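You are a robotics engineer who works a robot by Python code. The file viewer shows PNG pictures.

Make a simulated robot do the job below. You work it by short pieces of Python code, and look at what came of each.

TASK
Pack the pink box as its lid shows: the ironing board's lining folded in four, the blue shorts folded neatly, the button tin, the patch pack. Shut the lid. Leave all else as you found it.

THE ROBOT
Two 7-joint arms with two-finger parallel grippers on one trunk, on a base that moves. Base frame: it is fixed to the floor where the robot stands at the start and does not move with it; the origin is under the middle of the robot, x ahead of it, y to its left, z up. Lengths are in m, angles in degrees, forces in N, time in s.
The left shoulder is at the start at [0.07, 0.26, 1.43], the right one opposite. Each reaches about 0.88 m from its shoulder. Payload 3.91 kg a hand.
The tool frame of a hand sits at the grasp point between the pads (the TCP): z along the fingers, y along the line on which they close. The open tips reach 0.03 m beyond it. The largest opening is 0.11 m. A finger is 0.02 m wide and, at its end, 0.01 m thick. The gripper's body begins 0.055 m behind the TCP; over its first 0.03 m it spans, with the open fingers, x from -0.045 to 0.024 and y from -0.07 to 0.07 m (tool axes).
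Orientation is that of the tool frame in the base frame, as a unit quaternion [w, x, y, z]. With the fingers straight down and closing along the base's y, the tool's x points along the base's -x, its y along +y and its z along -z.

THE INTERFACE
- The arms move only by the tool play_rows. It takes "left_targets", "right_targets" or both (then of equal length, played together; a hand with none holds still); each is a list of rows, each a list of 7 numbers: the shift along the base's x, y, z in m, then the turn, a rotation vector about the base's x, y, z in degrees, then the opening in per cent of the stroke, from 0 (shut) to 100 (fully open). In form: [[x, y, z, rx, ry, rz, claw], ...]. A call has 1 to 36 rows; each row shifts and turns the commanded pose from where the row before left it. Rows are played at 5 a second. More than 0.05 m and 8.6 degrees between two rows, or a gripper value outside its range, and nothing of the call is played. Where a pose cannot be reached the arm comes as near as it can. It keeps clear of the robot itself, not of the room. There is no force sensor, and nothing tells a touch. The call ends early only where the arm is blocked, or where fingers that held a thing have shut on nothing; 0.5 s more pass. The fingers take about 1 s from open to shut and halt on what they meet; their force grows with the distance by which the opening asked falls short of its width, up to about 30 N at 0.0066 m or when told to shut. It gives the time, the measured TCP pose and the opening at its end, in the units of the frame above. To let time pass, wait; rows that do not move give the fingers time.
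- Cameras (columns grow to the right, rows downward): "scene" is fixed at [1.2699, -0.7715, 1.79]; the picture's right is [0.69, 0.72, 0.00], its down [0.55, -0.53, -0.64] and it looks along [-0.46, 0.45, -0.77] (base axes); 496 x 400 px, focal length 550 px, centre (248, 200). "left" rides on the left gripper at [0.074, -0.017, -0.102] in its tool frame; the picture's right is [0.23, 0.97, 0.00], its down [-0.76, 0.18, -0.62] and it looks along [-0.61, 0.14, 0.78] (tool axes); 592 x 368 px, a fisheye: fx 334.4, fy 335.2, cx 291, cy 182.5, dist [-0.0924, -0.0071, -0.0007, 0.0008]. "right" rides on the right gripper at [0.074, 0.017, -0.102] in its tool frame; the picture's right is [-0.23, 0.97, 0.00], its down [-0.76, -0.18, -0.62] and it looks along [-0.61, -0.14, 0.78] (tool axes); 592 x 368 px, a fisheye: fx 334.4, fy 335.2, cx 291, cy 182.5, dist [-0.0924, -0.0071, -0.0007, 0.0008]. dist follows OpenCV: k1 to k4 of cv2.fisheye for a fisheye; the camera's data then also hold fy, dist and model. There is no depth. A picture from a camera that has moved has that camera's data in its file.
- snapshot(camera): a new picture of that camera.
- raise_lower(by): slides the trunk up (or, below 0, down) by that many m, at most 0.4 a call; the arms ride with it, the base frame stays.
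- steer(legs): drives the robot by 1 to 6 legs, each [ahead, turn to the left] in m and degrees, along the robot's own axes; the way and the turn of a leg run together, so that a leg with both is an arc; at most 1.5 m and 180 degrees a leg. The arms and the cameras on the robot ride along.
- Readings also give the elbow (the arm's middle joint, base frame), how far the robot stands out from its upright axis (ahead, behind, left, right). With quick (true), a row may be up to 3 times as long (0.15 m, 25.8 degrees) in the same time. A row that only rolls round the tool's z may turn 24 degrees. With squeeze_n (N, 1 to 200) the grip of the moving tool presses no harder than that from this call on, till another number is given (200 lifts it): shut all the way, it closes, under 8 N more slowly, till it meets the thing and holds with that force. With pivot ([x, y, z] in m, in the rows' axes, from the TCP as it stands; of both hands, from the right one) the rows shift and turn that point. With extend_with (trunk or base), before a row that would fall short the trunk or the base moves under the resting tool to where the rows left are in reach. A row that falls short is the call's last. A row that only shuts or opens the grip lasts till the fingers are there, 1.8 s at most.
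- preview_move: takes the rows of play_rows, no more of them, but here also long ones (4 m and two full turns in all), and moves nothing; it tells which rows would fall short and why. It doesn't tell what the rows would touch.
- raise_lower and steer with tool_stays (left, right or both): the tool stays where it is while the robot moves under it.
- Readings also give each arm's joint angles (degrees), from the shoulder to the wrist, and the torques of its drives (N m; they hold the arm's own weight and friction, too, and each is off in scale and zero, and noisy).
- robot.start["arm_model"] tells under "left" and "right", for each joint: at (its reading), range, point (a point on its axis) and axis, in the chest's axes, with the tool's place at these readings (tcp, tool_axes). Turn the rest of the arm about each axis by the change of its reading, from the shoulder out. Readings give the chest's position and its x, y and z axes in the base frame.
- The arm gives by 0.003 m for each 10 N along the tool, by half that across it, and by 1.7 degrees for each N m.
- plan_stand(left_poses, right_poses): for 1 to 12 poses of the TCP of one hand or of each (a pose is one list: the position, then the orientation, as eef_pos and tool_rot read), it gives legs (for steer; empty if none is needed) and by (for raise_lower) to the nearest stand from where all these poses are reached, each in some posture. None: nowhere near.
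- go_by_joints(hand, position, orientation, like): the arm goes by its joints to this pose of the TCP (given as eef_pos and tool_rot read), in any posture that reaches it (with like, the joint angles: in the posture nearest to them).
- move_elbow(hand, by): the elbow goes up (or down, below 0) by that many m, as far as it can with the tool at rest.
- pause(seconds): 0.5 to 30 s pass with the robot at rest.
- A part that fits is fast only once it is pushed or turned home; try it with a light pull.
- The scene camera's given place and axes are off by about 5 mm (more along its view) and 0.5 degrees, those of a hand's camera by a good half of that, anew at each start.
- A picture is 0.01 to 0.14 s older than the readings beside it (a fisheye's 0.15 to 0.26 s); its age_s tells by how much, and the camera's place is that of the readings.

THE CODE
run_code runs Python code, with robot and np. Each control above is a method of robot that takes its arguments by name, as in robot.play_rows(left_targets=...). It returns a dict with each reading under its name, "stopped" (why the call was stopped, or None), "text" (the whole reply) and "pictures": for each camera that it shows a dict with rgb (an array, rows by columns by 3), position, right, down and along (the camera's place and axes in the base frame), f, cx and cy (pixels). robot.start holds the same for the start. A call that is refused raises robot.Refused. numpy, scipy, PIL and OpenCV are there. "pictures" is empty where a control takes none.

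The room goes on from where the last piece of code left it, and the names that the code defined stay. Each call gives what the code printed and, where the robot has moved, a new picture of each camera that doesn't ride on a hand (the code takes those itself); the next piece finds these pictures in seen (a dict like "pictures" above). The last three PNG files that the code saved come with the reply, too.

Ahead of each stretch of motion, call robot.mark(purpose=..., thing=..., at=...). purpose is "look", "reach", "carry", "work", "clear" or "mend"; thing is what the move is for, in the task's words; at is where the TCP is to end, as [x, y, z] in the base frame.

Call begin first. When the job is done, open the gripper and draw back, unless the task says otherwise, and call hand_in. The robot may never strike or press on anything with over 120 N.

Request:
begin()

```text
The code runs in /workdir/runs/start0.
time: 0.0
left_eef_pos: [0.5816, 0.0419, 1.0269]
left_tool_rot: [0.0, 0.0, 1.0, 0.0]
left_width: 0.1099
left_joint angles: [35.0, -13.2, -20.8, 71.6, 5.3, -108.8, 19.5]
left_joint torques: [17.63, -5.1, -0.61, 5.4, 0.19, -0.1, 0.25]
left_elbow: [0.304, 0.163, 1.147]
right_eef_pos: [0.5331, -0.3535, 0.9328]
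right_tool_rot: [0.0, 0.0, 1.0, 0.0]
right_width: 0.1099
right_joint angles: [20.4, 4.0, 10.8, 81.5, -0.3, -102.3, -11.1]
right_joint torques: [16.87, 2.18, -1.0, 7.6, -0.12, -0.24, -0.08]
right_elbow: [0.23, -0.292, 1.087]
trunk travel left (down, up): [-0.94, 0.0]
robot x, y, heading: [0.0064, 0.0004, 0.0]
stands out: [0.63, 0.28, 0.33, 0.42]
chest position: [0.0002, -0.0002, 1.4299]
chest axes: [[1.0, 0.0, -0.0002], [0.0, 1.0, 0.0001], [0.0002, -0.0001, 1.0]]
at 0 s; pictures: scene
```

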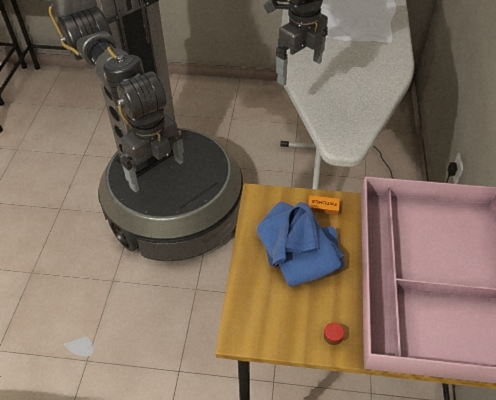

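```python
from PIL import Image
import cv2, json
def save(p,name,scale=2):
    im=Image.fromarray(p['rgb']); im=im.resize((im.width*scale,im.height*scale),Image.LANCZOS); im.save(name)
print(robot.start.keys())
print({k:v for k,v in robot.start.items() if k not in('pictures','text')})
P={}
for c in ['scene','left','right']:
    r=robot.snapshot(camera=c)
    p=r['pictures'][c]; P[c]=p
    print(c,{k:v for k,v in p.items() if k!='rgb'})
    save(p,c+'.png',3 if c=='scene' else 2)
```

```text
dict_keys(['stopped', 'text', 'time', 'left_eef_pos', 'left_tool_rot', 'left_width', 'left_joint angles', 'left_joint torques', 'left_elbow', 'right_eef_pos', 'right_tool_rot', 'right_width', 'right_joint angles', 'right_joint torques', 'right_elbow', 'trunk travel left (down, up)', 'robot x, y, heading', 'stands out', 'chest position', 'chest axes', 'pictures', 'arm_model'])
{'stopped': None, 'time': 0.0, 'left_eef_pos': [0.5816, 0.0419, 1.0269], 'left_tool_rot': [0.0, 0.0, 1.0, 0.0], 'left_width': 0.1099, 'left_joint angles': [35.0, -13.2, -20.8, 71.6, 5.3, -108.8, 19.5], 'left_joint torques': [17.63, -5.1, -0.61, 5.4, 0.19, -0.1, 0.25], 'left_elbow': [0.304, 0.163, 1.147], 'right_eef_pos': [0.5331, -0.3535, 0.9328], 'right_tool_rot': [0.0, 0.0, 1.0, 0.0], 'right_width': 0.1099, 'right_joint angles': [20.4, 4.0, 10.8, 81.5, -0.3, -102.3, -11.1], 'right_joint torques': [16.87, 2.18, -1.0, 7.6, -0.12, -0.24, -0.08], 'right_elbow': [0.23, -0.292, 1.087], 'trunk travel left (down, up)': [-0.94, 0.0], 'robot x, y, heading': [0.0064, 0.0004, 0.0], 'stands out': [0.63, 0.28, 0.33, 0.42], 'chest position': [0.0002, -0.0002, 1.4299], 'chest axes': [[1.0, 0.0, -0.0002], [0.0, 1.0, 0.0001], [0.0002, -0.0001, 1.0]], 'arm_model': {'left': {'at': [35.01, -13.21, -20.84, 71.63, 5.25, -108.77, 19.49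], 'range': [[-66.0, 170.0], [-23.0, 147.0], [-147.0, 147.0], [2.0, 144.0], [-84.0, 84.0], [-115.0, 115.0], [-172.0, 172.0]], 'point': [[0.0698, 0.188, 0.0001], [0.0698, 0.2603, 0.0001], [0.1332, 0.2344, -0.0904], [0.3034, 0.1631, -0.2829], [0.512, 0.0667, -0.2378], [0.5812, 0.0422, -0.2128], [0.5812, 0.0422, -0.2678]], 'axis': [[0.0, -1.0, 0.0001], [0.819, 0.0001, 0.5739], [-0.5587, 0.2287, 0.7972], [-0.4139, -0.9098, -0.0291], [-0.3037, 0.1079, 0.9466], [-0.3337, -0.9427, 0.0004], [-0.0004, 0.0006, 1.0]], 'slides': [False, False, False, False, False, False, False], 'tcp': [0.5813, 0.0421, -0.4028], 'tool_axes': [[-1.0, 0.0001, -0.0004], [0.0001, 1.0, -0.0006], [0.0004, -0.0006, -1.0]]}, 'right': {'at': [20.4, 3.99, 10.76, 81.55, -0.34, -102.32, -11.13], 'range': [[-66.0, 170.0], [-23.0, 147.0], [-147.0, 147.0], [2.0, 144.0], [-84.0, 84.0], [-115.0, 115.0], [-172.0, 172.0]], 'point': [[0.0698, -0.1876, 0.0001], [0.0698, -0.26, 0.0001], [0.1092, -0.2679, -0.106], [0.2298, -0.2921, -0.3427], [0.4585, -0.3386, -0.3234], [0.5328, -0.3532, -0.3068], [0.5328, -0.3532, -0.3618]], 'axis': [[0.0, -1.0, 0.0001], [-0.9372, 0.0, -0.3487], [0.3479, -0.0698, -0.9349], [-0.1988, -0.98, -0.0009], [0.2095, -0.0416, -0.9769], [-0.1932, -0.9812, 0.0004], [0.0001, -0.0004, -1.0]], 'slides': [False, False, False, False, False, False, False], 'tcp': [0.5328, -0.3533, -0.4968], 'tool_axes': [[-1.0, 0.0002, -0.0001], [0.0002, 1.0, -0.0004], [0.0001, -0.0004, -1.0]]}}}
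scene {'position': array([ 1.2699, -0.7715,  1.79  ]), 'right': array([0.6939, 0.7201, 0.    ]), 'down': array([ 0.5512, -0.5311, -0.6436]), 'along': array([-0.4634,  0.4465, -0.7654]), 'f': 549.5, 'cx': 248.0, 'cy': 200.0, 'age_s': 0.03}
left {'position': array([0.5076, 0.0248, 1.1301]), 'right': array([-2.276e-01,  9.738e-01,  3.000e-04]), 'down': array([0.7604, 0.1775, 0.6248]), 'along': array([ 0.6084,  0.1424, -0.7808]), 'f': 334.4, 'cx': 291.0, 'cy': 182.5, 'fy': 335.2, 'dist': array([-0.0924, -0.0071, -0.0007,  0.0008]), 'model': 'fisheye', 'age_s': 0.183}
right {'position': array([ 0.4598, -0.3362,  1.035 ]), 'right': array([0.2269, 0.9739, 0.0011]), 'down': array([ 0.7607, -0.1778,  0.6242]), 'along': array([ 0.6081, -0.1408, -0.7813]), 'f': 334.4, 'cx': 291.0, 'cy': 182.5, 'fy': 335.2, 'dist': array([-0.0924, -0.0071, -0.0007,  0.0008]), 'model': 'fisheye', 'age_s': 0.187}
at 0 s; pictures: scene.png, left.png, right.png
```

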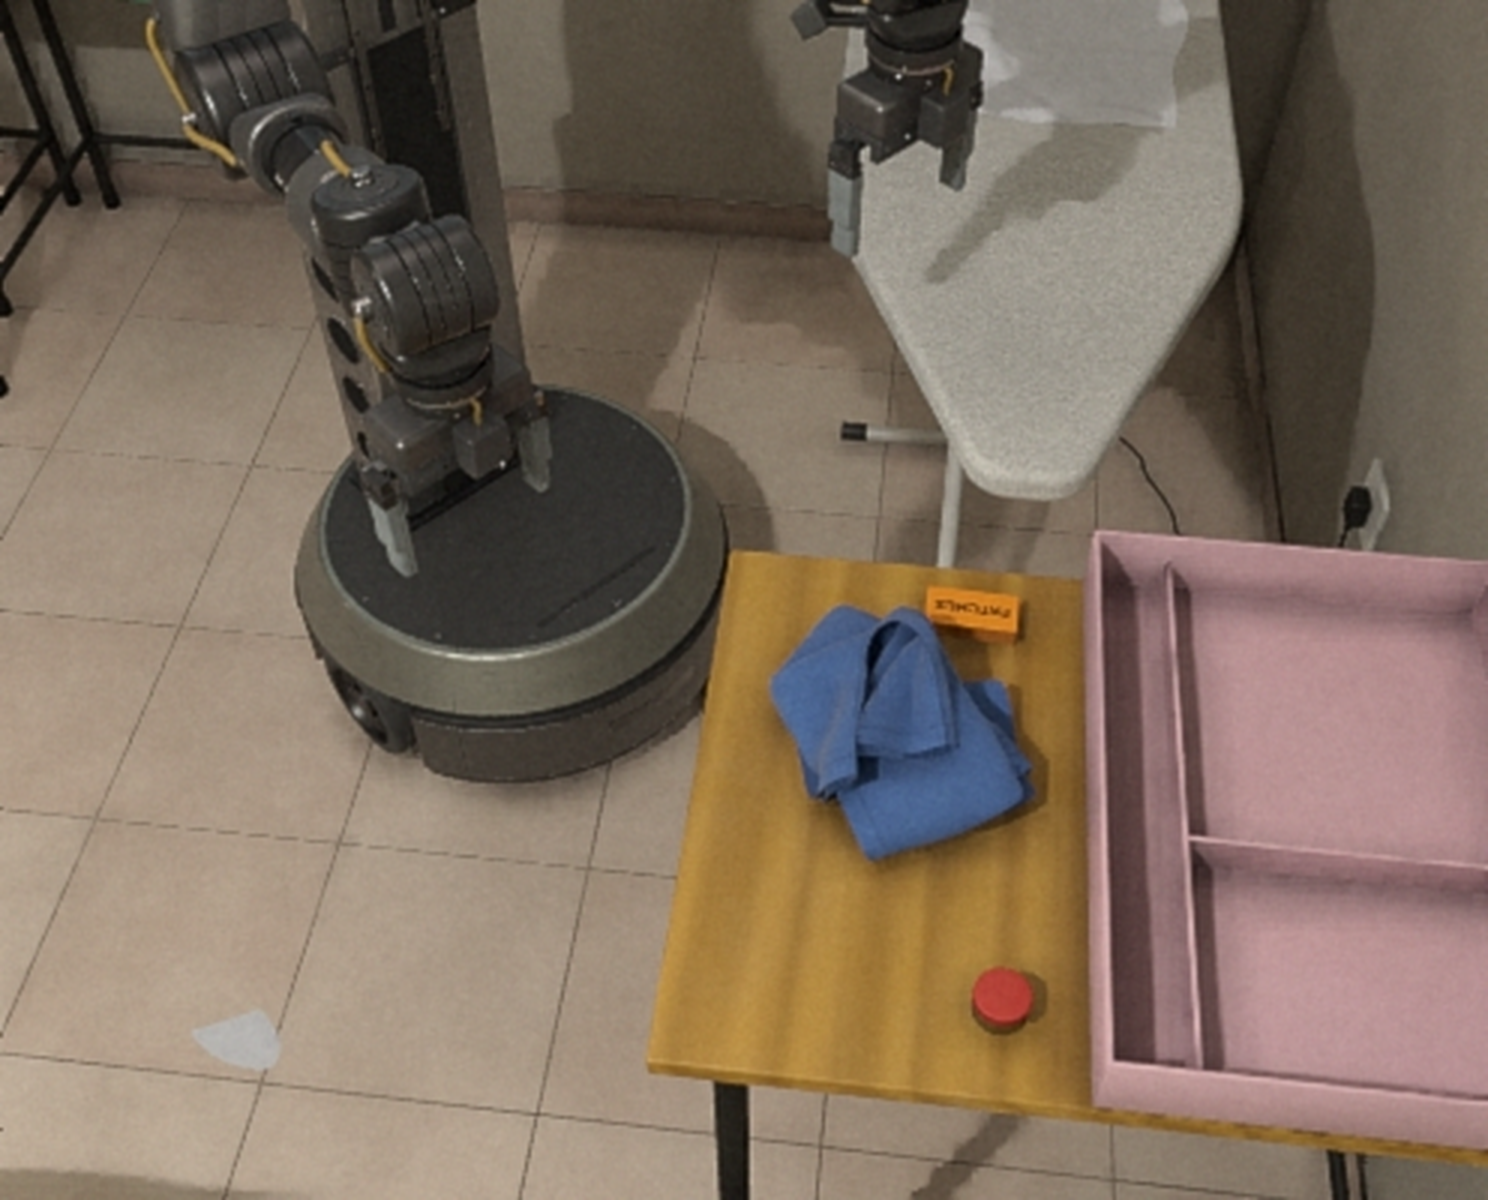

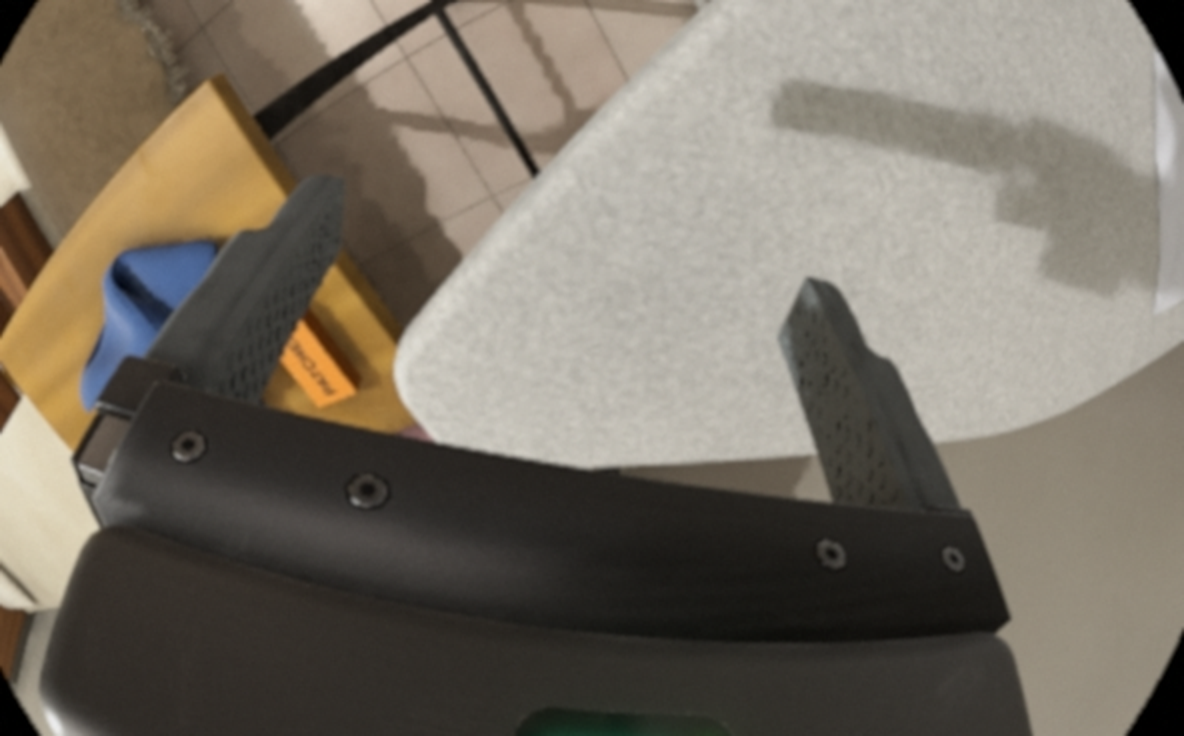

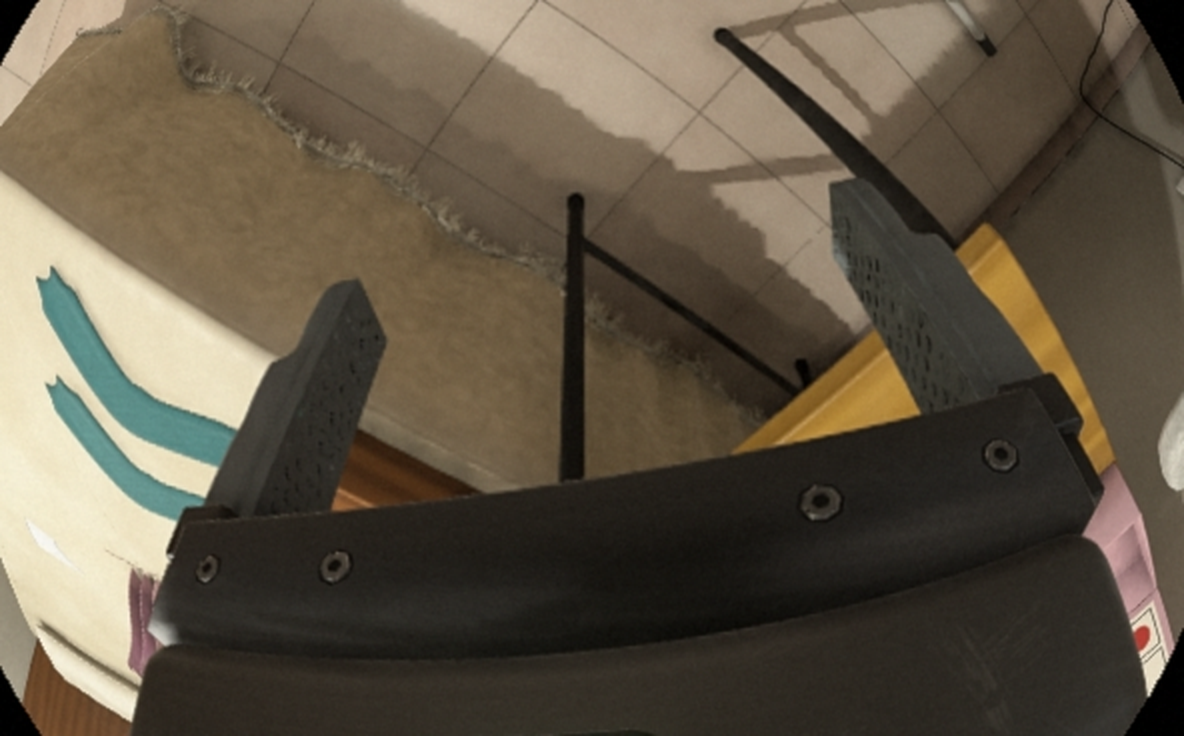

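```python
from scipy.spatial.transform import Rotation as Rot
def ray(p,u,v):
    if p.get('model')=='fisheye':
        x=(u-p['cx'])/p['f']; y=(v-p['cy'])/p['fy']
        td=np.hypot(x,y); k=p['dist']; t=td
        for _ in range(30):
            f=t*(1+k[0]*t**2+k[1]*t**4+k[2]*t**6+k[3]*t**8)-td
            df=1+3*k[0]*t**2+5*k[1]*t**4+7*k[2]*t**6+9*k[3]*t**8
            t-=f/df
        s=np.sin(t)/max(td,1e-9)
        d=np.array([x*s,y*s,np.cos(t)])
    else:
        d=np.array([(u-p['cx'])/p['f'],(v-p['cy'])/p['f'],1.0])
    w=d[0]*np.array(p['right'])+d[1]*np.array(p['down'])+d[2]*np.array(p['along'])
    return np.array(p['position']),w/np.linalg.norm(w)
def onz(p,u,v,z):
    o,d=ray(p,u,v); return o+d*(z-o[2])/d[2]
def proj(p,X):
    X=np.asarray(X,float); D=X-np.array(p['position'])
    x=D@np.array(p['right']); y=D@np.array(p['down']); z=D@np.array(p['along'])
    if p.get('model')=='fisheye':
        r=np.hypot(x,y); t=np.arctan2(r,z); k=p['dist']
        td=t*(1+k[0]*t**2+k[1]*t**4+k[2]*t**6+k[3]*t**8)
        s=td/np.maximum(r,1e-9)
        u=p['cx']+p['f']*x*s; v=p['cy']+p['fy']*y*s
        u=np.where(t>1.45,-1e4,u)
        return np.stack([u,v],-1)
    u=p['cx']+p['f']*x/z; v=p['cy']+p['f']*y/z
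    return np.stack([np.where(z>0,u,-1e4),v],-1)
def tri(obs):
    A=np.zeros((3,3)); b=np.zeros(3); R=[]
    for p,u,v in obs:
        o,d=ray(p,u,v); M=np.eye(3)-np.outer(d,d); A+=M; b+=M@o; R.append((o,M))
    X=np.linalg.solve(A,b)
    return X,[round(float(np.linalg.norm(M@(X-o))),4) for o,M in R]
def S(p,u,v,s): return (p,(u+0.5)/s-0.5,(v+0.5)/s-0.5)
np.set_printoptions(precision=4,suppress=True)
sc,L,R_=P['scene'],P['left'],P['right']
print('table corner',tri([S(sc,733,551,3),S(L,212,80,2),S(R_,985,226,2)]))
print('patch', tri([S(sc,1019,596,3),S(L,358,391,2)]), tri([S(sc,1018,633,3),S(L,320,406,2)]))
print('lining corner', tri([S(sc,1174,126,3),S(L,1155,312,2)]))
for z in (0.72,0.75,0.78):
    print(z,[onz(*S(sc,u,v,3),z) for u,v in [(733,551),(648,1062),(1002,993),(972,612),(900,730)]])
```

```text
table corner (array([ 0.6157, -0.1675,  0.7902]), [0.0096, 0.0058, 0.0054])
patch (array([ 0.8182, -0.0517,  0.811 ]), [0.0082, 0.0082]) (array([ 0.8408, -0.0804,  0.8102]), [0.0086, 0.0086])
lining corner (array([0.5689, 0.4769, 0.8661]), [0.0031, 0.0031])
0.72 [array([ 0.5739, -0.1154,  0.72  ]), array([ 0.8737, -0.4822,  0.72  ]), array([ 1.0088, -0.2677,  0.72  ]), array([ 0.7636, -0.0179,  0.72  ]), array([ 0.8042, -0.1516,  0.72  ])]
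0.75 [array([ 0.5934, -0.1338,  0.75  ]), array([ 0.8848, -0.4903,  0.75  ]), array([ 1.0161, -0.2818,  0.75  ]), array([ 0.7778, -0.039 ,  0.75  ]), array([ 0.8173, -0.1689,  0.75  ])]
0.78 [array([ 0.6129, -0.1522,  0.78  ]), array([ 0.8959, -0.4984,  0.78  ]), array([ 1.0234, -0.2959,  0.78  ]), array([ 0.792 , -0.0601,  0.78  ]), array([ 0.8303, -0.1863,  0.78  ])]
at 0 s; pictures: none, as the robot has not moved
```

```python
def ortho(p,z,xr,yr,res=0.001,name=None,grid=0.1,ang=0,org=(0,0)):
    # picture up = +x', picture left = +y' (frame turned by ang about org)
    xs=np.arange(xr[1],xr[0],-res); ys=np.arange(yr[1],yr[0],-res)
    Xp,Yp=np.meshgrid(xs,ys,indexing='ij')
    c,s=np.cos(np.radians(ang)),np.sin(np.radians(ang))
    X=np.stack([org[0]+c*Xp-s*Yp,org[1]+s*Xp+c*Yp,np.full_like(Xp,z)],-1)
    uv=proj(p,X).astype(np.float32)
    im=cv2.remap(p['rgb'],uv[...,0],uv[...,1],cv2.INTER_CUBIC,borderMode=cv2.BORDER_CONSTANT)
    im=np.ascontiguousarray(im)
    if grid:
        ov=im.copy()
        for x in np.arange(np.ceil(xr[0]/grid)*grid,xr[1],grid):
            r=int(round((xr[1]-x)/res)); cv2.line(ov,(0,r),(im.shape[1],r),(0,255,0),1); cv2.putText(im,'%.2f'%x,(2,r-2),0,0.45,(255,255,0),1);cv2.putText(ov,'%.2f'%x,(2,r-2),0,0.45,(255,255,0),1)
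        for y in np.arange(np.ceil(yr[0]/grid)*grid,yr[1],grid):
            cc=int(round((yr[1]-y)/res)); cv2.line(ov,(cc,0),(cc,im.shape[0]),(0,255,0),1); cv2.putText(im,'%.2f'%y,(cc+2,12),0,0.45,(255,255,0),1);cv2.putText(ov,'%.2f'%y,(cc+2,12),0,0.45,(255,255,0),1)
        im=cv2.addWeighted(im,0.7,ov,0.3,0)
    if name: Image.fromarray(im).save(name)
    return im
ortho(sc,0.785,(0.0,1.6),(-0.9,0.9),0.0015,'a.png');
ortho(R_,0.785,(0.3,2.0),(-1.2,0.6),0.0015,'b.png');
im=R_['rgb'][200:368,500:592]; Image.fromarray(im).resize((92*7,168*7),Image.LANCZOS).save('c.png')
```

```text
at 0 s; pictures: a.png, b.png, c.png
```

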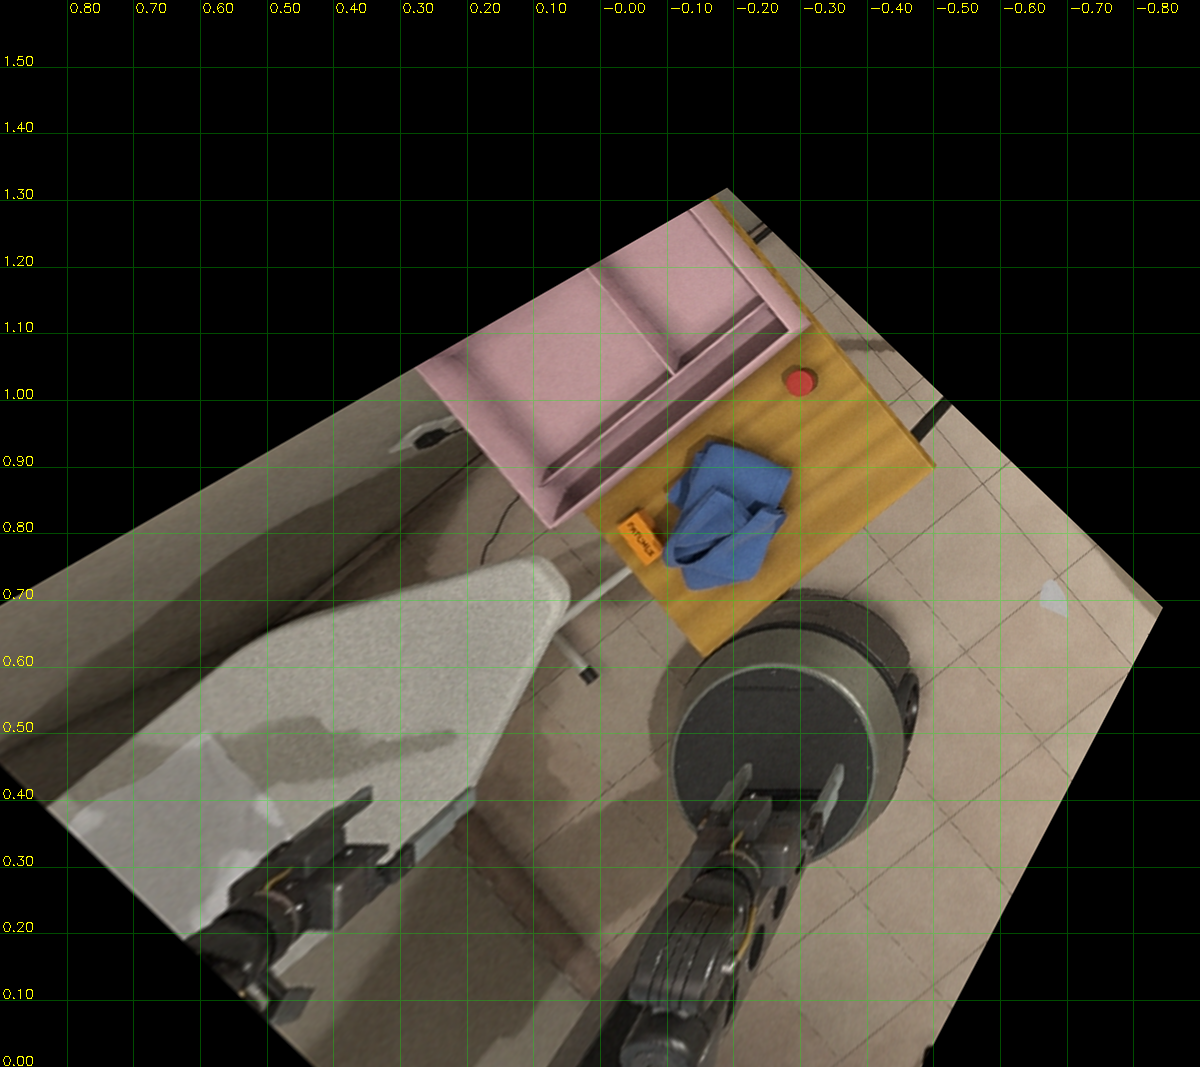

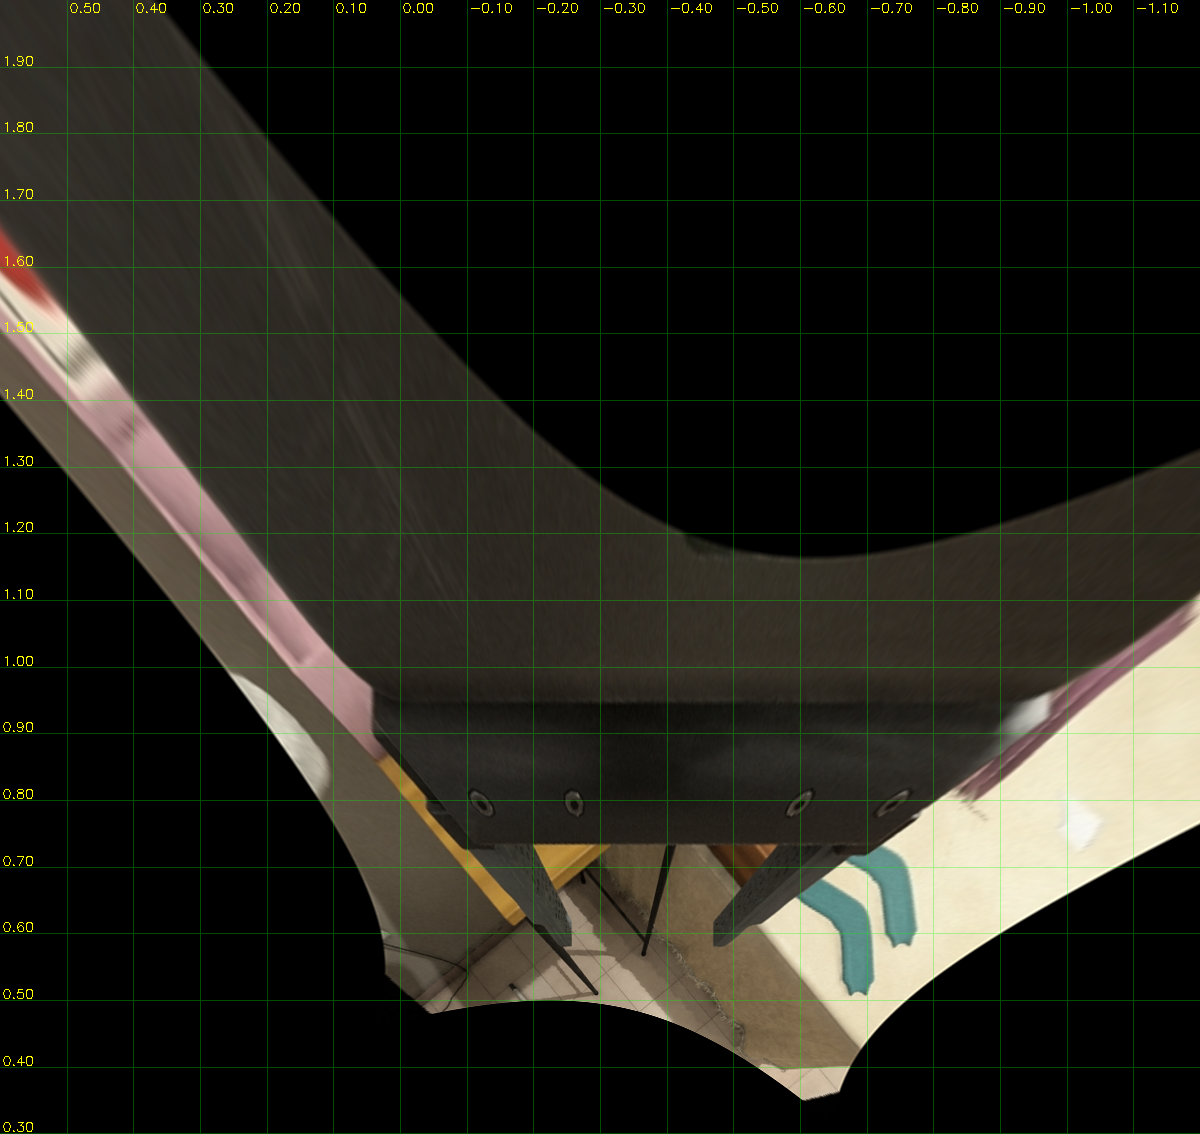

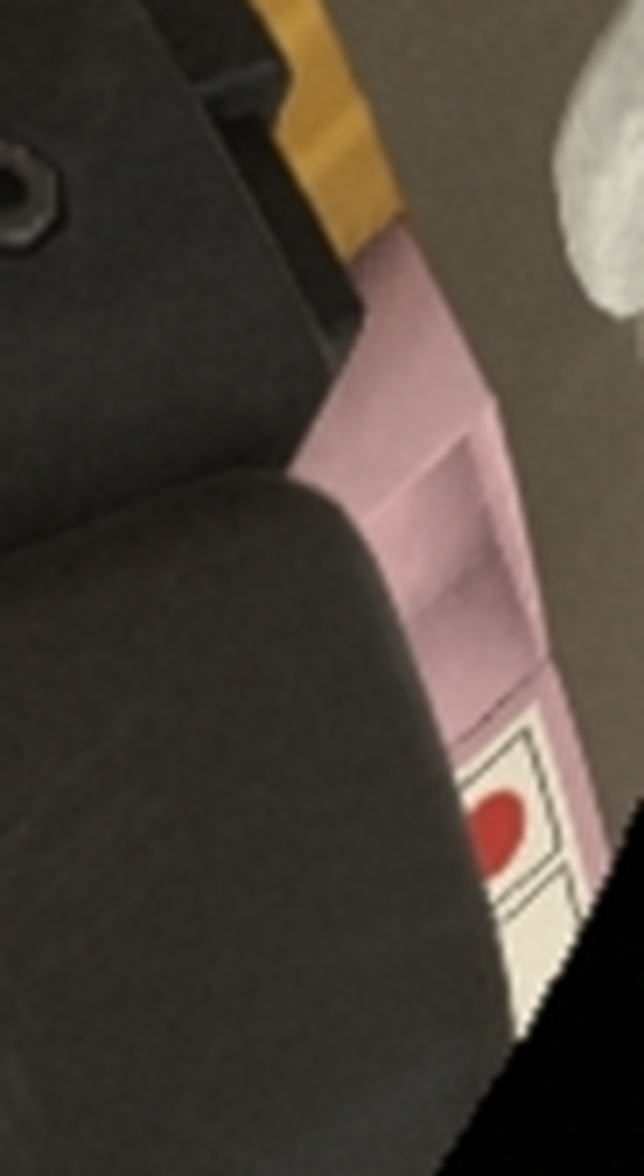

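```python
from scipy.spatial.transform import Slerp
ANG=39.6
RW=Rot.from_euler('z',ANG,degrees=True)
def W(u,v=None,z=None):
    a=np.array(u,float) if v is None else np.array([u,v,z],float)
    return RW.apply(a)
def Uv(X): return RW.inv().apply(np.asarray(X,float))
R0=Rot.from_matrix(np.diag([-1.,1,-1]))
def O(yaw=0,pitch=0,roll=0):
    # in room frame: yaw about up, pitch tilts the fingers forward, roll tilts the fingers to the left
    return RW*Rot.from_euler('z',yaw,degrees=True)*Rot.from_euler('y',-pitch,degrees=True)*Rot.from_euler('x',roll,degrees=True)*R0
def q2R(q): return Rot.from_quat([q[1],q[2],q[3],q[0]])
def R2q(R): q=R.as_quat(); return [float(q[3]),float(q[0]),float(q[1]),float(q[2])]
ST={'r':robot.start,'grip':{'left':100.,'right':100.}}
def cur(h): r=ST['r']; return np.array(r[h+'_eef_pos']),q2R(r[h+'_tool_rot'])
def show(r=None):
    r=r or ST['r']
    print('t',r['time'],'stopped',r['stopped'],'base',Uv([*r['robot x, y, heading'][:2],0])[:2],round(r['robot x, y, heading'][2]-ANG,1),'chest z',r['chest position'][2])
    for h in('left','right'):
        R=RW.inv()*q2R(r[h+'_tool_rot'])*R0.inv(); e=R.as_euler('ZYX',degrees=True)
        print(' ',h,'UVz',Uv(r[h+'_eef_pos']),'ypr',np.round([e[0],-e[1],e[2]],1),'w',r[h+'_width'],'j',r[h+'_joint angles'],'elb',Uv(r[h+'_elbow']))
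def build(paths,step=0.04,dstep=7.5,minrows=None):
    # paths: {hand:[(pos_room or None, Rot or None, grip or None[, nrows]),...]} all hands with the same number of waypoints
    hands=list(paths); n=len(paths[hands[0]])
    st={h:(*cur(h),ST['grip'][h]) for h in hands}
    rows={h:[] for h in hands}
    for i in range(n):
        tg={}; k=1
        for h in hands:
            w=paths[h][i]; p0,Ra,g0=st[h]
            p1=p0 if w[0] is None else W(w[0]); Rb=Ra if w[1] is None else w[1]; g1=g0 if w[2] is None else w[2]
            tg[h]=(p1,Rb,g1)
            k=max(k,int(np.ceil(np.linalg.norm(p1-p0)/step-1e-6)),int(np.ceil(np.degrees((Rb*Ra.inv()).magnitude())/dstep-1e-6)),w[3] if len(w)>3 else 1)
        for h in hands:
            p0,Ra,g0=st[h]; p1,Rb,g1=tg[h]
            rv=(Rb*Ra.inv()).as_rotvec(degrees=True)/k
            for j in range(k):
                rows[h].append([*map(float,(p1-p0)/k),*map(float,rv),float(g0+(g1-g0)*(j+1)/k)])
            st[h]=tg[h]
    return rows
def prev(paths,**kw):
    rows=build(paths,**kw)
    r=robot.preview_move(**{h+'_targets':v[:36] for h,v in rows.items()})
    print(len(list(rows.values())[0]),'rows:',r['text'][:900])
def go(paths,step=0.04,dstep=7.5,quiet=False,**kw):
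    rows=build(paths,step,dstep); n=len(list(rows.values())[0])
    for a in range(0,n,36):
        r=robot.play_rows(**{h+'_targets':v[a:a+36] for h,v in rows.items()},**kw)
        ST['r']=r
        for h in rows: ST['grip'][h]=rows[h][a:a+36][-1][6]
        if r['stopped']: print('STOP',r['text'][:700]); break
    if not quiet: show()
    return r
HIST=[]
def snap(c,name=None,scale=2,flip=False):
    r=robot.snapshot(camera=c); p=r['pictures'][c]; HIST.append((c,p))
    if name: save(p,name,scale)
    return p
def mark(purpose,thing,at): robot.mark(purpose=purpose,thing=thing,at=[float(x) for x in W(at)])
def oz(p,u,v,z,s=2): return Uv(onz(*S(p,u,v,s),z))
def triU(obs):
    X,e=tri(obs); return Uv(X),e
def orth(p,z,ur,vr,res=0.001,name=None,grid=0.05): return ortho(p,z,ur,vr,res,name,grid,ang=ANG)
show()
print(Uv([0.62,-0.34,1.22]),Uv([0.5,0.15,1.25]))
pth={'left':[((0.47,-0.17,1.25),O(10,10),100)],'right':[((0.26,-0.66,1.22),O(0,32),100)]}
prev(pth)
orth(sc,0.865,(0.2,1.1),(-0.6,0.5),0.001,'a.png');
```

```text
t 0.0 stopped None base [ 0.0052 -0.0038] -39.6 chest z 1.4299
  left UVz [ 0.4748 -0.3384  1.0269] ypr [-39.6  -0.    0. ] w 0.1099 j [35.0, -13.2, -20.8, 71.6, 5.3, -108.8, 19.5] elb [ 0.3381 -0.0682  1.147 ]
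  right UVz [ 0.1854 -0.6122  0.9328] ypr [-39.6  -0.    0. ] w 0.1099 j [20.4, 4.0, 10.8, 81.5, -0.3, -102.3, -11.1] elb [-0.0089 -0.3716  1.087 ]
[ 0.261  -0.6572  1.22  ] [ 0.4809 -0.2031  1.25  ]
8 rows: left hand would fall short: row 2, 3, 4, 5, 6, 7, 8 (row 2: joint 6 at its end (1 is at the shoulder); short by 0.034 m and 6.0 degrees; another posture of the arm reaches the last pose; with extend_with the robot looks for a place from which the rows are in reach)
right hand would fall short: row 1, 2, 3, 4, 5, 6, 7, 8 (row 1: the arm would meet the robot's body; short by 0.019 m and 3.0 degrees; another posture of the arm reaches the last pose; with extend_with the robot looks for a place from which the rows are in reach)
at 0 s; pictures: scene, a.png
```

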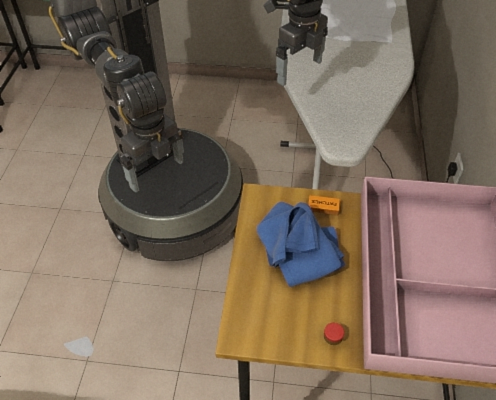

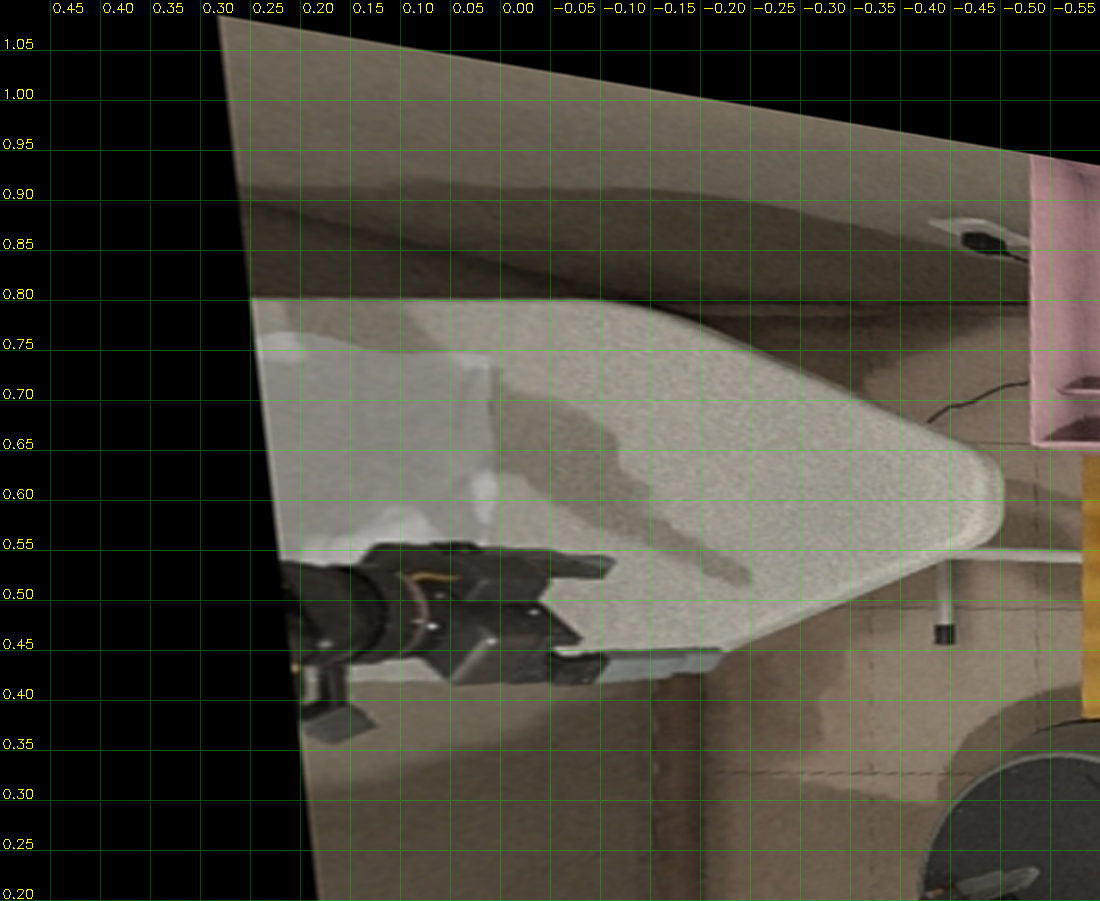

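```python
print(robot.preview_move(right_targets=[[0,0,0.02,0,0,0,100]])['text'])
print(robot.preview_move(right_targets=[[0,0,0.0,0,-8,0,100]])['text'])
print(robot.preview_move(right_targets=[[0,0,0.0,0,0,8,100]])['text'])
for pth in [
 {'right':[((0.25,-0.63,1.0),O(-25,25),100),((0.30,-0.66,1.2),O(5,42),100)]},
 {'right':[((0.30,-0.66,1.2),O(5,42),100)]},
 {'left':[((0.47,-0.15,1.2),O(15,35),100)]},
 {'left':[((0.47,-0.28,1.08),O(-20,20),100),((0.47,-0.15,1.2),O(15,35),100)]},
]: prev(pth)
```

```text
right hand would fall short: row 1 (row 1: the arm would meet the robot's body; short by 0.02 m and 0.0 degrees; another posture of the arm reaches the last pose; with extend_with the robot looks for a place from which the rows are in reach)
every row is in reach
every row is in reach
10 rows: right hand would fall short: row 10 (row 10: joint 6 at its end (1 is at the shoulder); short by 0.005 m and 1.0 degrees; another posture of the arm reaches the last pose; with extend_with the robot looks for a place from which the rows are in reach)
9 rows: right hand would fall short: row 1, 2, 3, 4, 5, 6, 7, 8, 9 (row 1: the arm would meet the robot's body; short by 0.011 m and 2.0 degrees; another posture of the arm reaches the last pose; with extend_with the robot looks for a place from which the rows are in reach)
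9 rows: left hand would fall short: row 2, 3, 4, 5, 6, 7, 8, 9 (row 2: joint 6 at its end (1 is at the shoulder); short by 0.009 m and 2.0 degrees; another posture of the arm reaches the last pose; with extend_with the robot looks for a place from which the rows are in reach)
10 rows: left hand would fall short: row 5, 6, 7, 8, 9, 10 (row 5: joint 6 at its end (1 is at the shoulder); short by 0.019 m and 4.0 degrees; another posture of the arm reaches the last pose; with extend_with the robot looks for a place from which the rows are in reach)
at 0 s; pictures: scene
```

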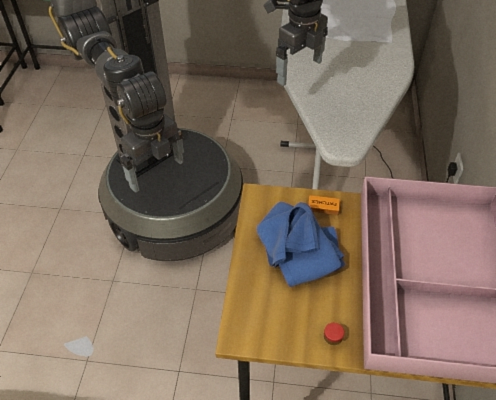

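```python
AM=robot.start['arm_model']
def fk(h,q,full=False):
    m=AM[h]; R=np.eye(3); t=np.zeros(3); ax=[]; pts=[]
    for i in range(7):
        a=R@np.array(m['axis'][i]); a/=np.linalg.norm(a); p=R@np.array(m['point'][i])+t
        ax.append(a); pts.append(p)
        Ri=Rot.from_rotvec(a*np.radians(q[i]-m['at'][i])).as_matrix()
        R=Ri@R; t=Ri@(t-p)+p
    P_=R@np.array(m['tcp'])+t; Rt=R@np.array(m['tool_axes']).T
    return (P_,Rt,np.array(ax),np.array(pts)) if full else (P_,Rt)
def ik(h,pos,R,q0,iters=80,j6lim=104):
    q=np.array(q0,float); rg=np.array(AM[h]['range'],float); rg[5]=[-j6lim,115]
    Rm=R.as_matrix()
    for it in range(iters):
        p,Rt,ax,pts=fk(h,q,True)
        e=np.r_[pos-p,0.3*Rot.from_matrix(Rm@Rt.T).as_rotvec()]
        if np.linalg.norm(e)<3e-4: break
        J=np.vstack([np.cross(ax,p-pts).T,0.3*ax.T])
        free=np.ones(7)
        for _ in range(3):
            Jf=J*free
            dq=np.degrees(Jf.T@np.linalg.solve(Jf@Jf.T+1e-4*np.eye(6),e))
            bad=((q<=rg[:,0]+1e-6)&(dq<0))|((q>=rg[:,1]-1e-6)&(dq>0))
            if not bad.any(): break
            free[bad]=0
        dq*=min(1,12/max(np.abs(dq).max(),1e-9))
        q=np.clip(q+dq,rg[:,0],rg[:,1])
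    return q,np.linalg.norm(e)
def reach(h,uvz,R,base=(0,0,0),cz=1.43,q0=None):
    # base: room u,v,heading
    Rb=RW*Rot.from_euler('z',base[2],degrees=True)
    pos=Rb.inv().apply(W(uvz)-W(base[0],base[1],cz))
    if q0 is None: q0=[20,10,0,80,0,-95,0]
    return ik(h,pos,Rb.inv()*R,q0)
for z in (0.81,0.89,1.0,1.1):
  for pitch in (0,20,40,60):
    ok=[round(u,2) for u in np.arange(0.2,1.0,0.05) if reach('right',(u,-0.2,z),O(0,pitch))[1]<2e-3]
    print(z,pitch,ok[:1],ok[-1:])
for pth in [
 {'right':[((0.25,-0.63,0.99),O(-25,25),100),((0.30,-0.66,1.19),O(3,46),100)]},
 {'left':[((0.47,-0.28,1.06),O(-20,20),100),((0.47,-0.15,1.17),O(25,42),100)]},
]: prev(pth)
```

```text
0.81 0 [np.float64(0.2)] [np.float64(0.6)]
0.81 20 [np.float64(0.2)] [np.float64(0.65)]
0.81 40 [np.float64(0.2)] [np.float64(0.65)]
0.81 60 [np.float64(0.2)] [np.float64(0.65)]
0.89 0 [np.float64(0.2)] [np.float64(0.65)]
0.89 20 [np.float64(0.2)] [np.float64(0.7)]
0.89 40 [np.float64(0.2)] [np.float64(0.75)]
0.89 60 [np.float64(0.2)] [np.float64(0.75)]
1.0 0 [np.float64(0.65)] [np.float64(0.7)]
1.0 20 [np.float64(0.25)] [np.float64(0.75)]
1.0 40 [np.float64(0.2)] [np.float64(0.8)]
1.0 60 [np.float64(0.2)] [np.float64(0.8)]
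1.1 0 [np.float64(0.7)] [np.float64(0.7)]
1.1 20 [np.float64(0.65)] [np.float64(0.8)]
1.1 40 [np.float64(0.4)] [np.float64(0.85)]
1.1 60 [np.float64(0.4)] [np.float64(0.85)]
10 rows: every row is in reach
11 rows: left hand would fall short: row 6, 7, 8, 9, 10, 11 (row 6: joint 6 at its end (1 is at the shoulder); short by 0.023 m and 7.0 degrees; another posture of the arm reaches the last pose; with extend_with the robot looks for a place from which the rows are in reach)
at 0 s; pictures: scene
```

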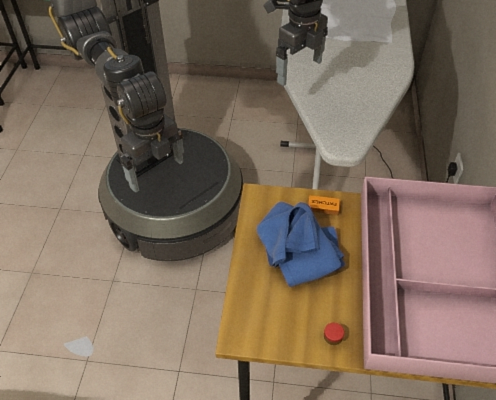

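```python
lp=Uv([0.42,0.17,1.06]); 
pth={'right':[((0.25,-0.63,0.99),O(-25,25),100),((0.30,-0.66,1.19),O(3,46),100)],
     'left':[(Uv([0.53,0.08,1.03]),O(-ANG,15),100),(lp,O(-ANG,26),100)]}
rows=build(pth); r=robot.preview_move(left_targets=rows['left'],right_targets=rows['right']); print(r['text'])
if 'every row' in r['text']:
    mark('look','the lid of the pink box',(0.30,-0.66,1.19))
    go(pth)
    R1=snap('right','right.png'); L1=snap('left','left.png'); S1=snap('scene','scene.png',3)
```

```text
every row is in reach
t 2.9 stopped None base [ 0.0052 -0.0038] -39.6 chest z 1.4301
  left UVz [ 0.4318 -0.1368  1.0604] ypr [-39.8  26.    0.2] w 0.1099 j [6.0, 14.3, -31.5, 131.6, 3.7, -107.3, 30.6] elb [0.3195 0.1744 1.064 ]
  right UVz [ 0.3002 -0.6594  1.1903] ypr [ 3.  46.2  0.2] w 0.1099 j [53.4, -17.2, 56.7, 94.3, -11.4, -113.3, -71.6] elb [ 0.1794 -0.373   1.224 ]
at 3 s; pictures: scene, right.png, left.png, scene.png
```

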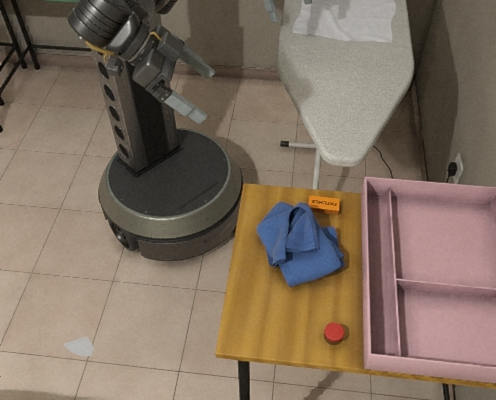

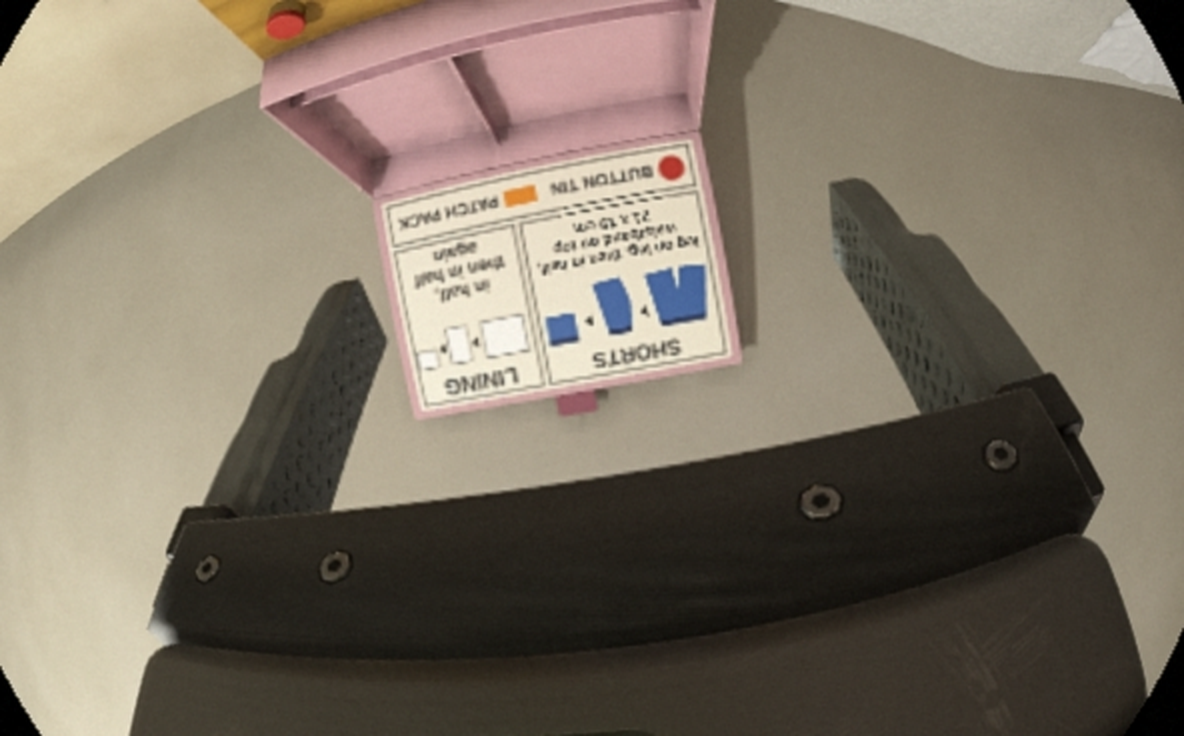

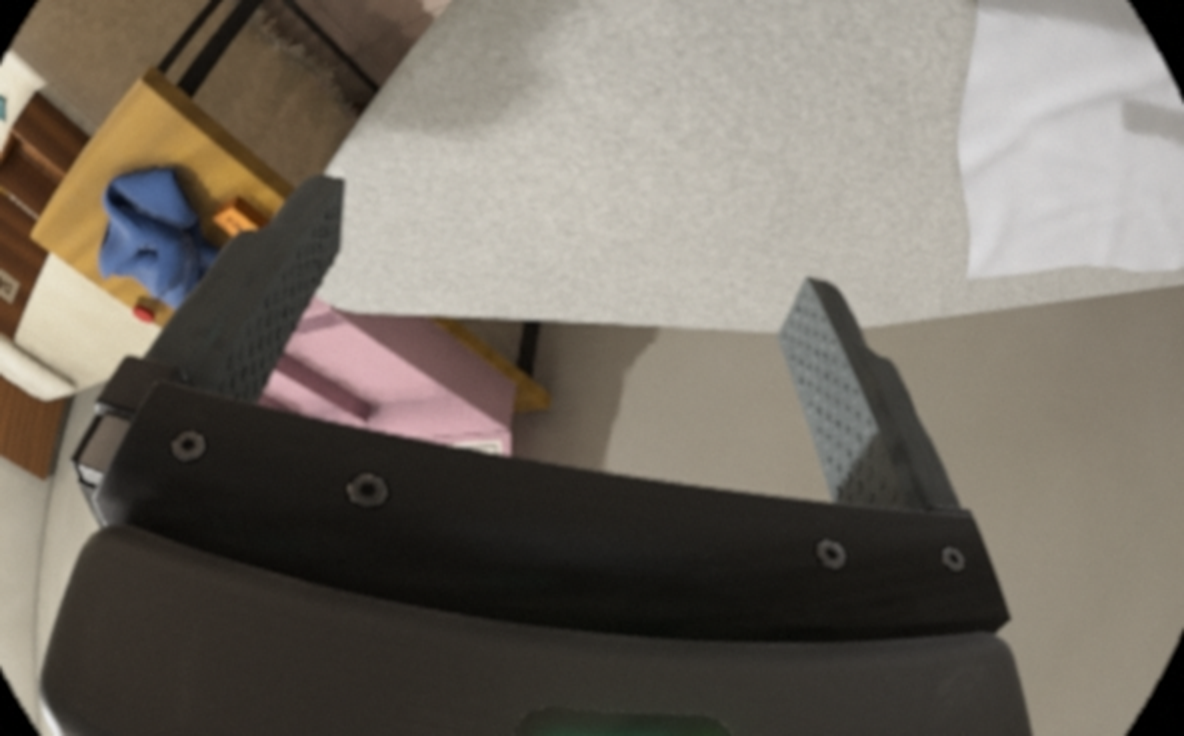

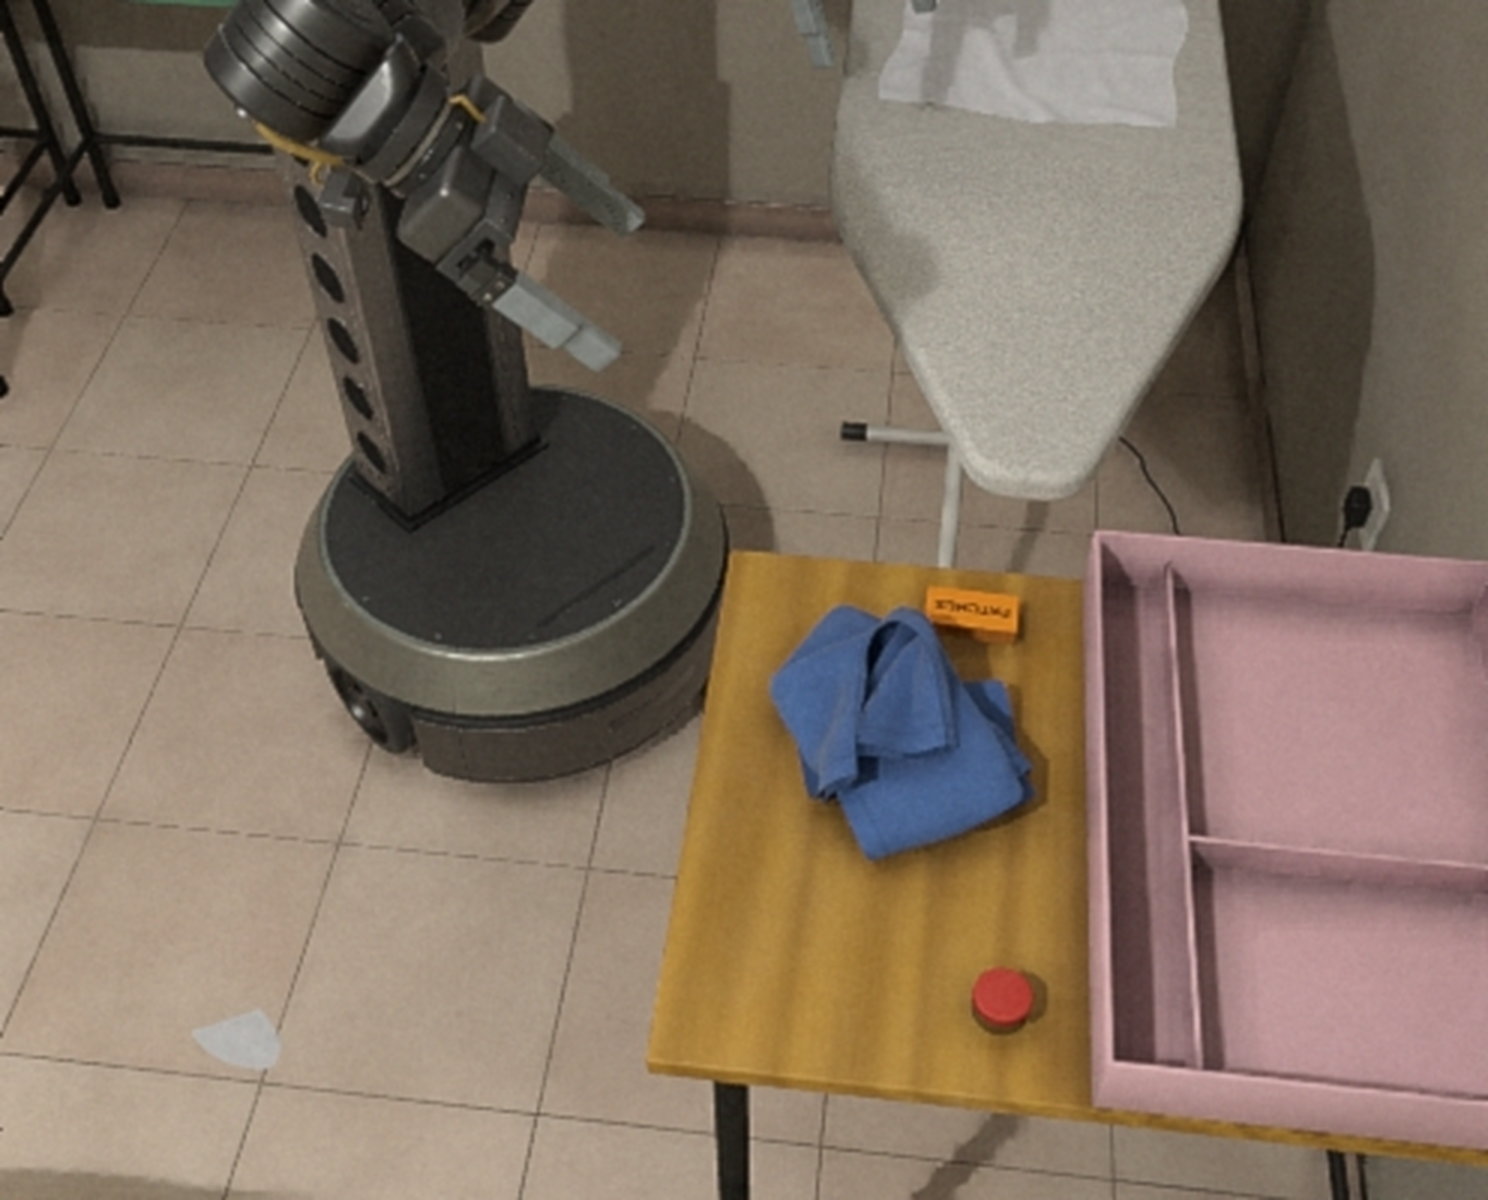

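```python
def avg(c,n=8):
    ps=[robot.snapshot(camera=c)['pictures'][c] for _ in range(n)]
    p=dict(ps[-1]); p['rgb']=np.clip(np.mean([q['rgb'].astype(float) for q in ps],0)+0.5,0,255).astype(np.uint8); HIST.append((c,p)); return p
def crop(p,box,s,name,rot=0,gain=None):
    im=Image.fromarray(p['rgb']).crop(box); im=im.resize((im.width*s,im.height*s),Image.BICUBIC)
    if gain:
        a=np.asarray(im).astype(float); a=np.clip((a-gain[0])/(gain[1]-gain[0]),0,1)*255; im=Image.fromarray(a.astype(np.uint8))
    if rot: im=im.rotate(rot,expand=True,resample=Image.BICUBIC)
    im.save(name)
R1=avg('right',4); S1=avg('scene',4)
crop(R1,(180,55,380,220),6,'a.png',rot=170)
crop(S1,(245,185,355,300),10,'b.png',gain=(10,190))
crop(L1,(30,60,140,170),9,'c.png',gain=(10,220))
```

```text
at 3 s; pictures: a.png, b.png, c.png
```

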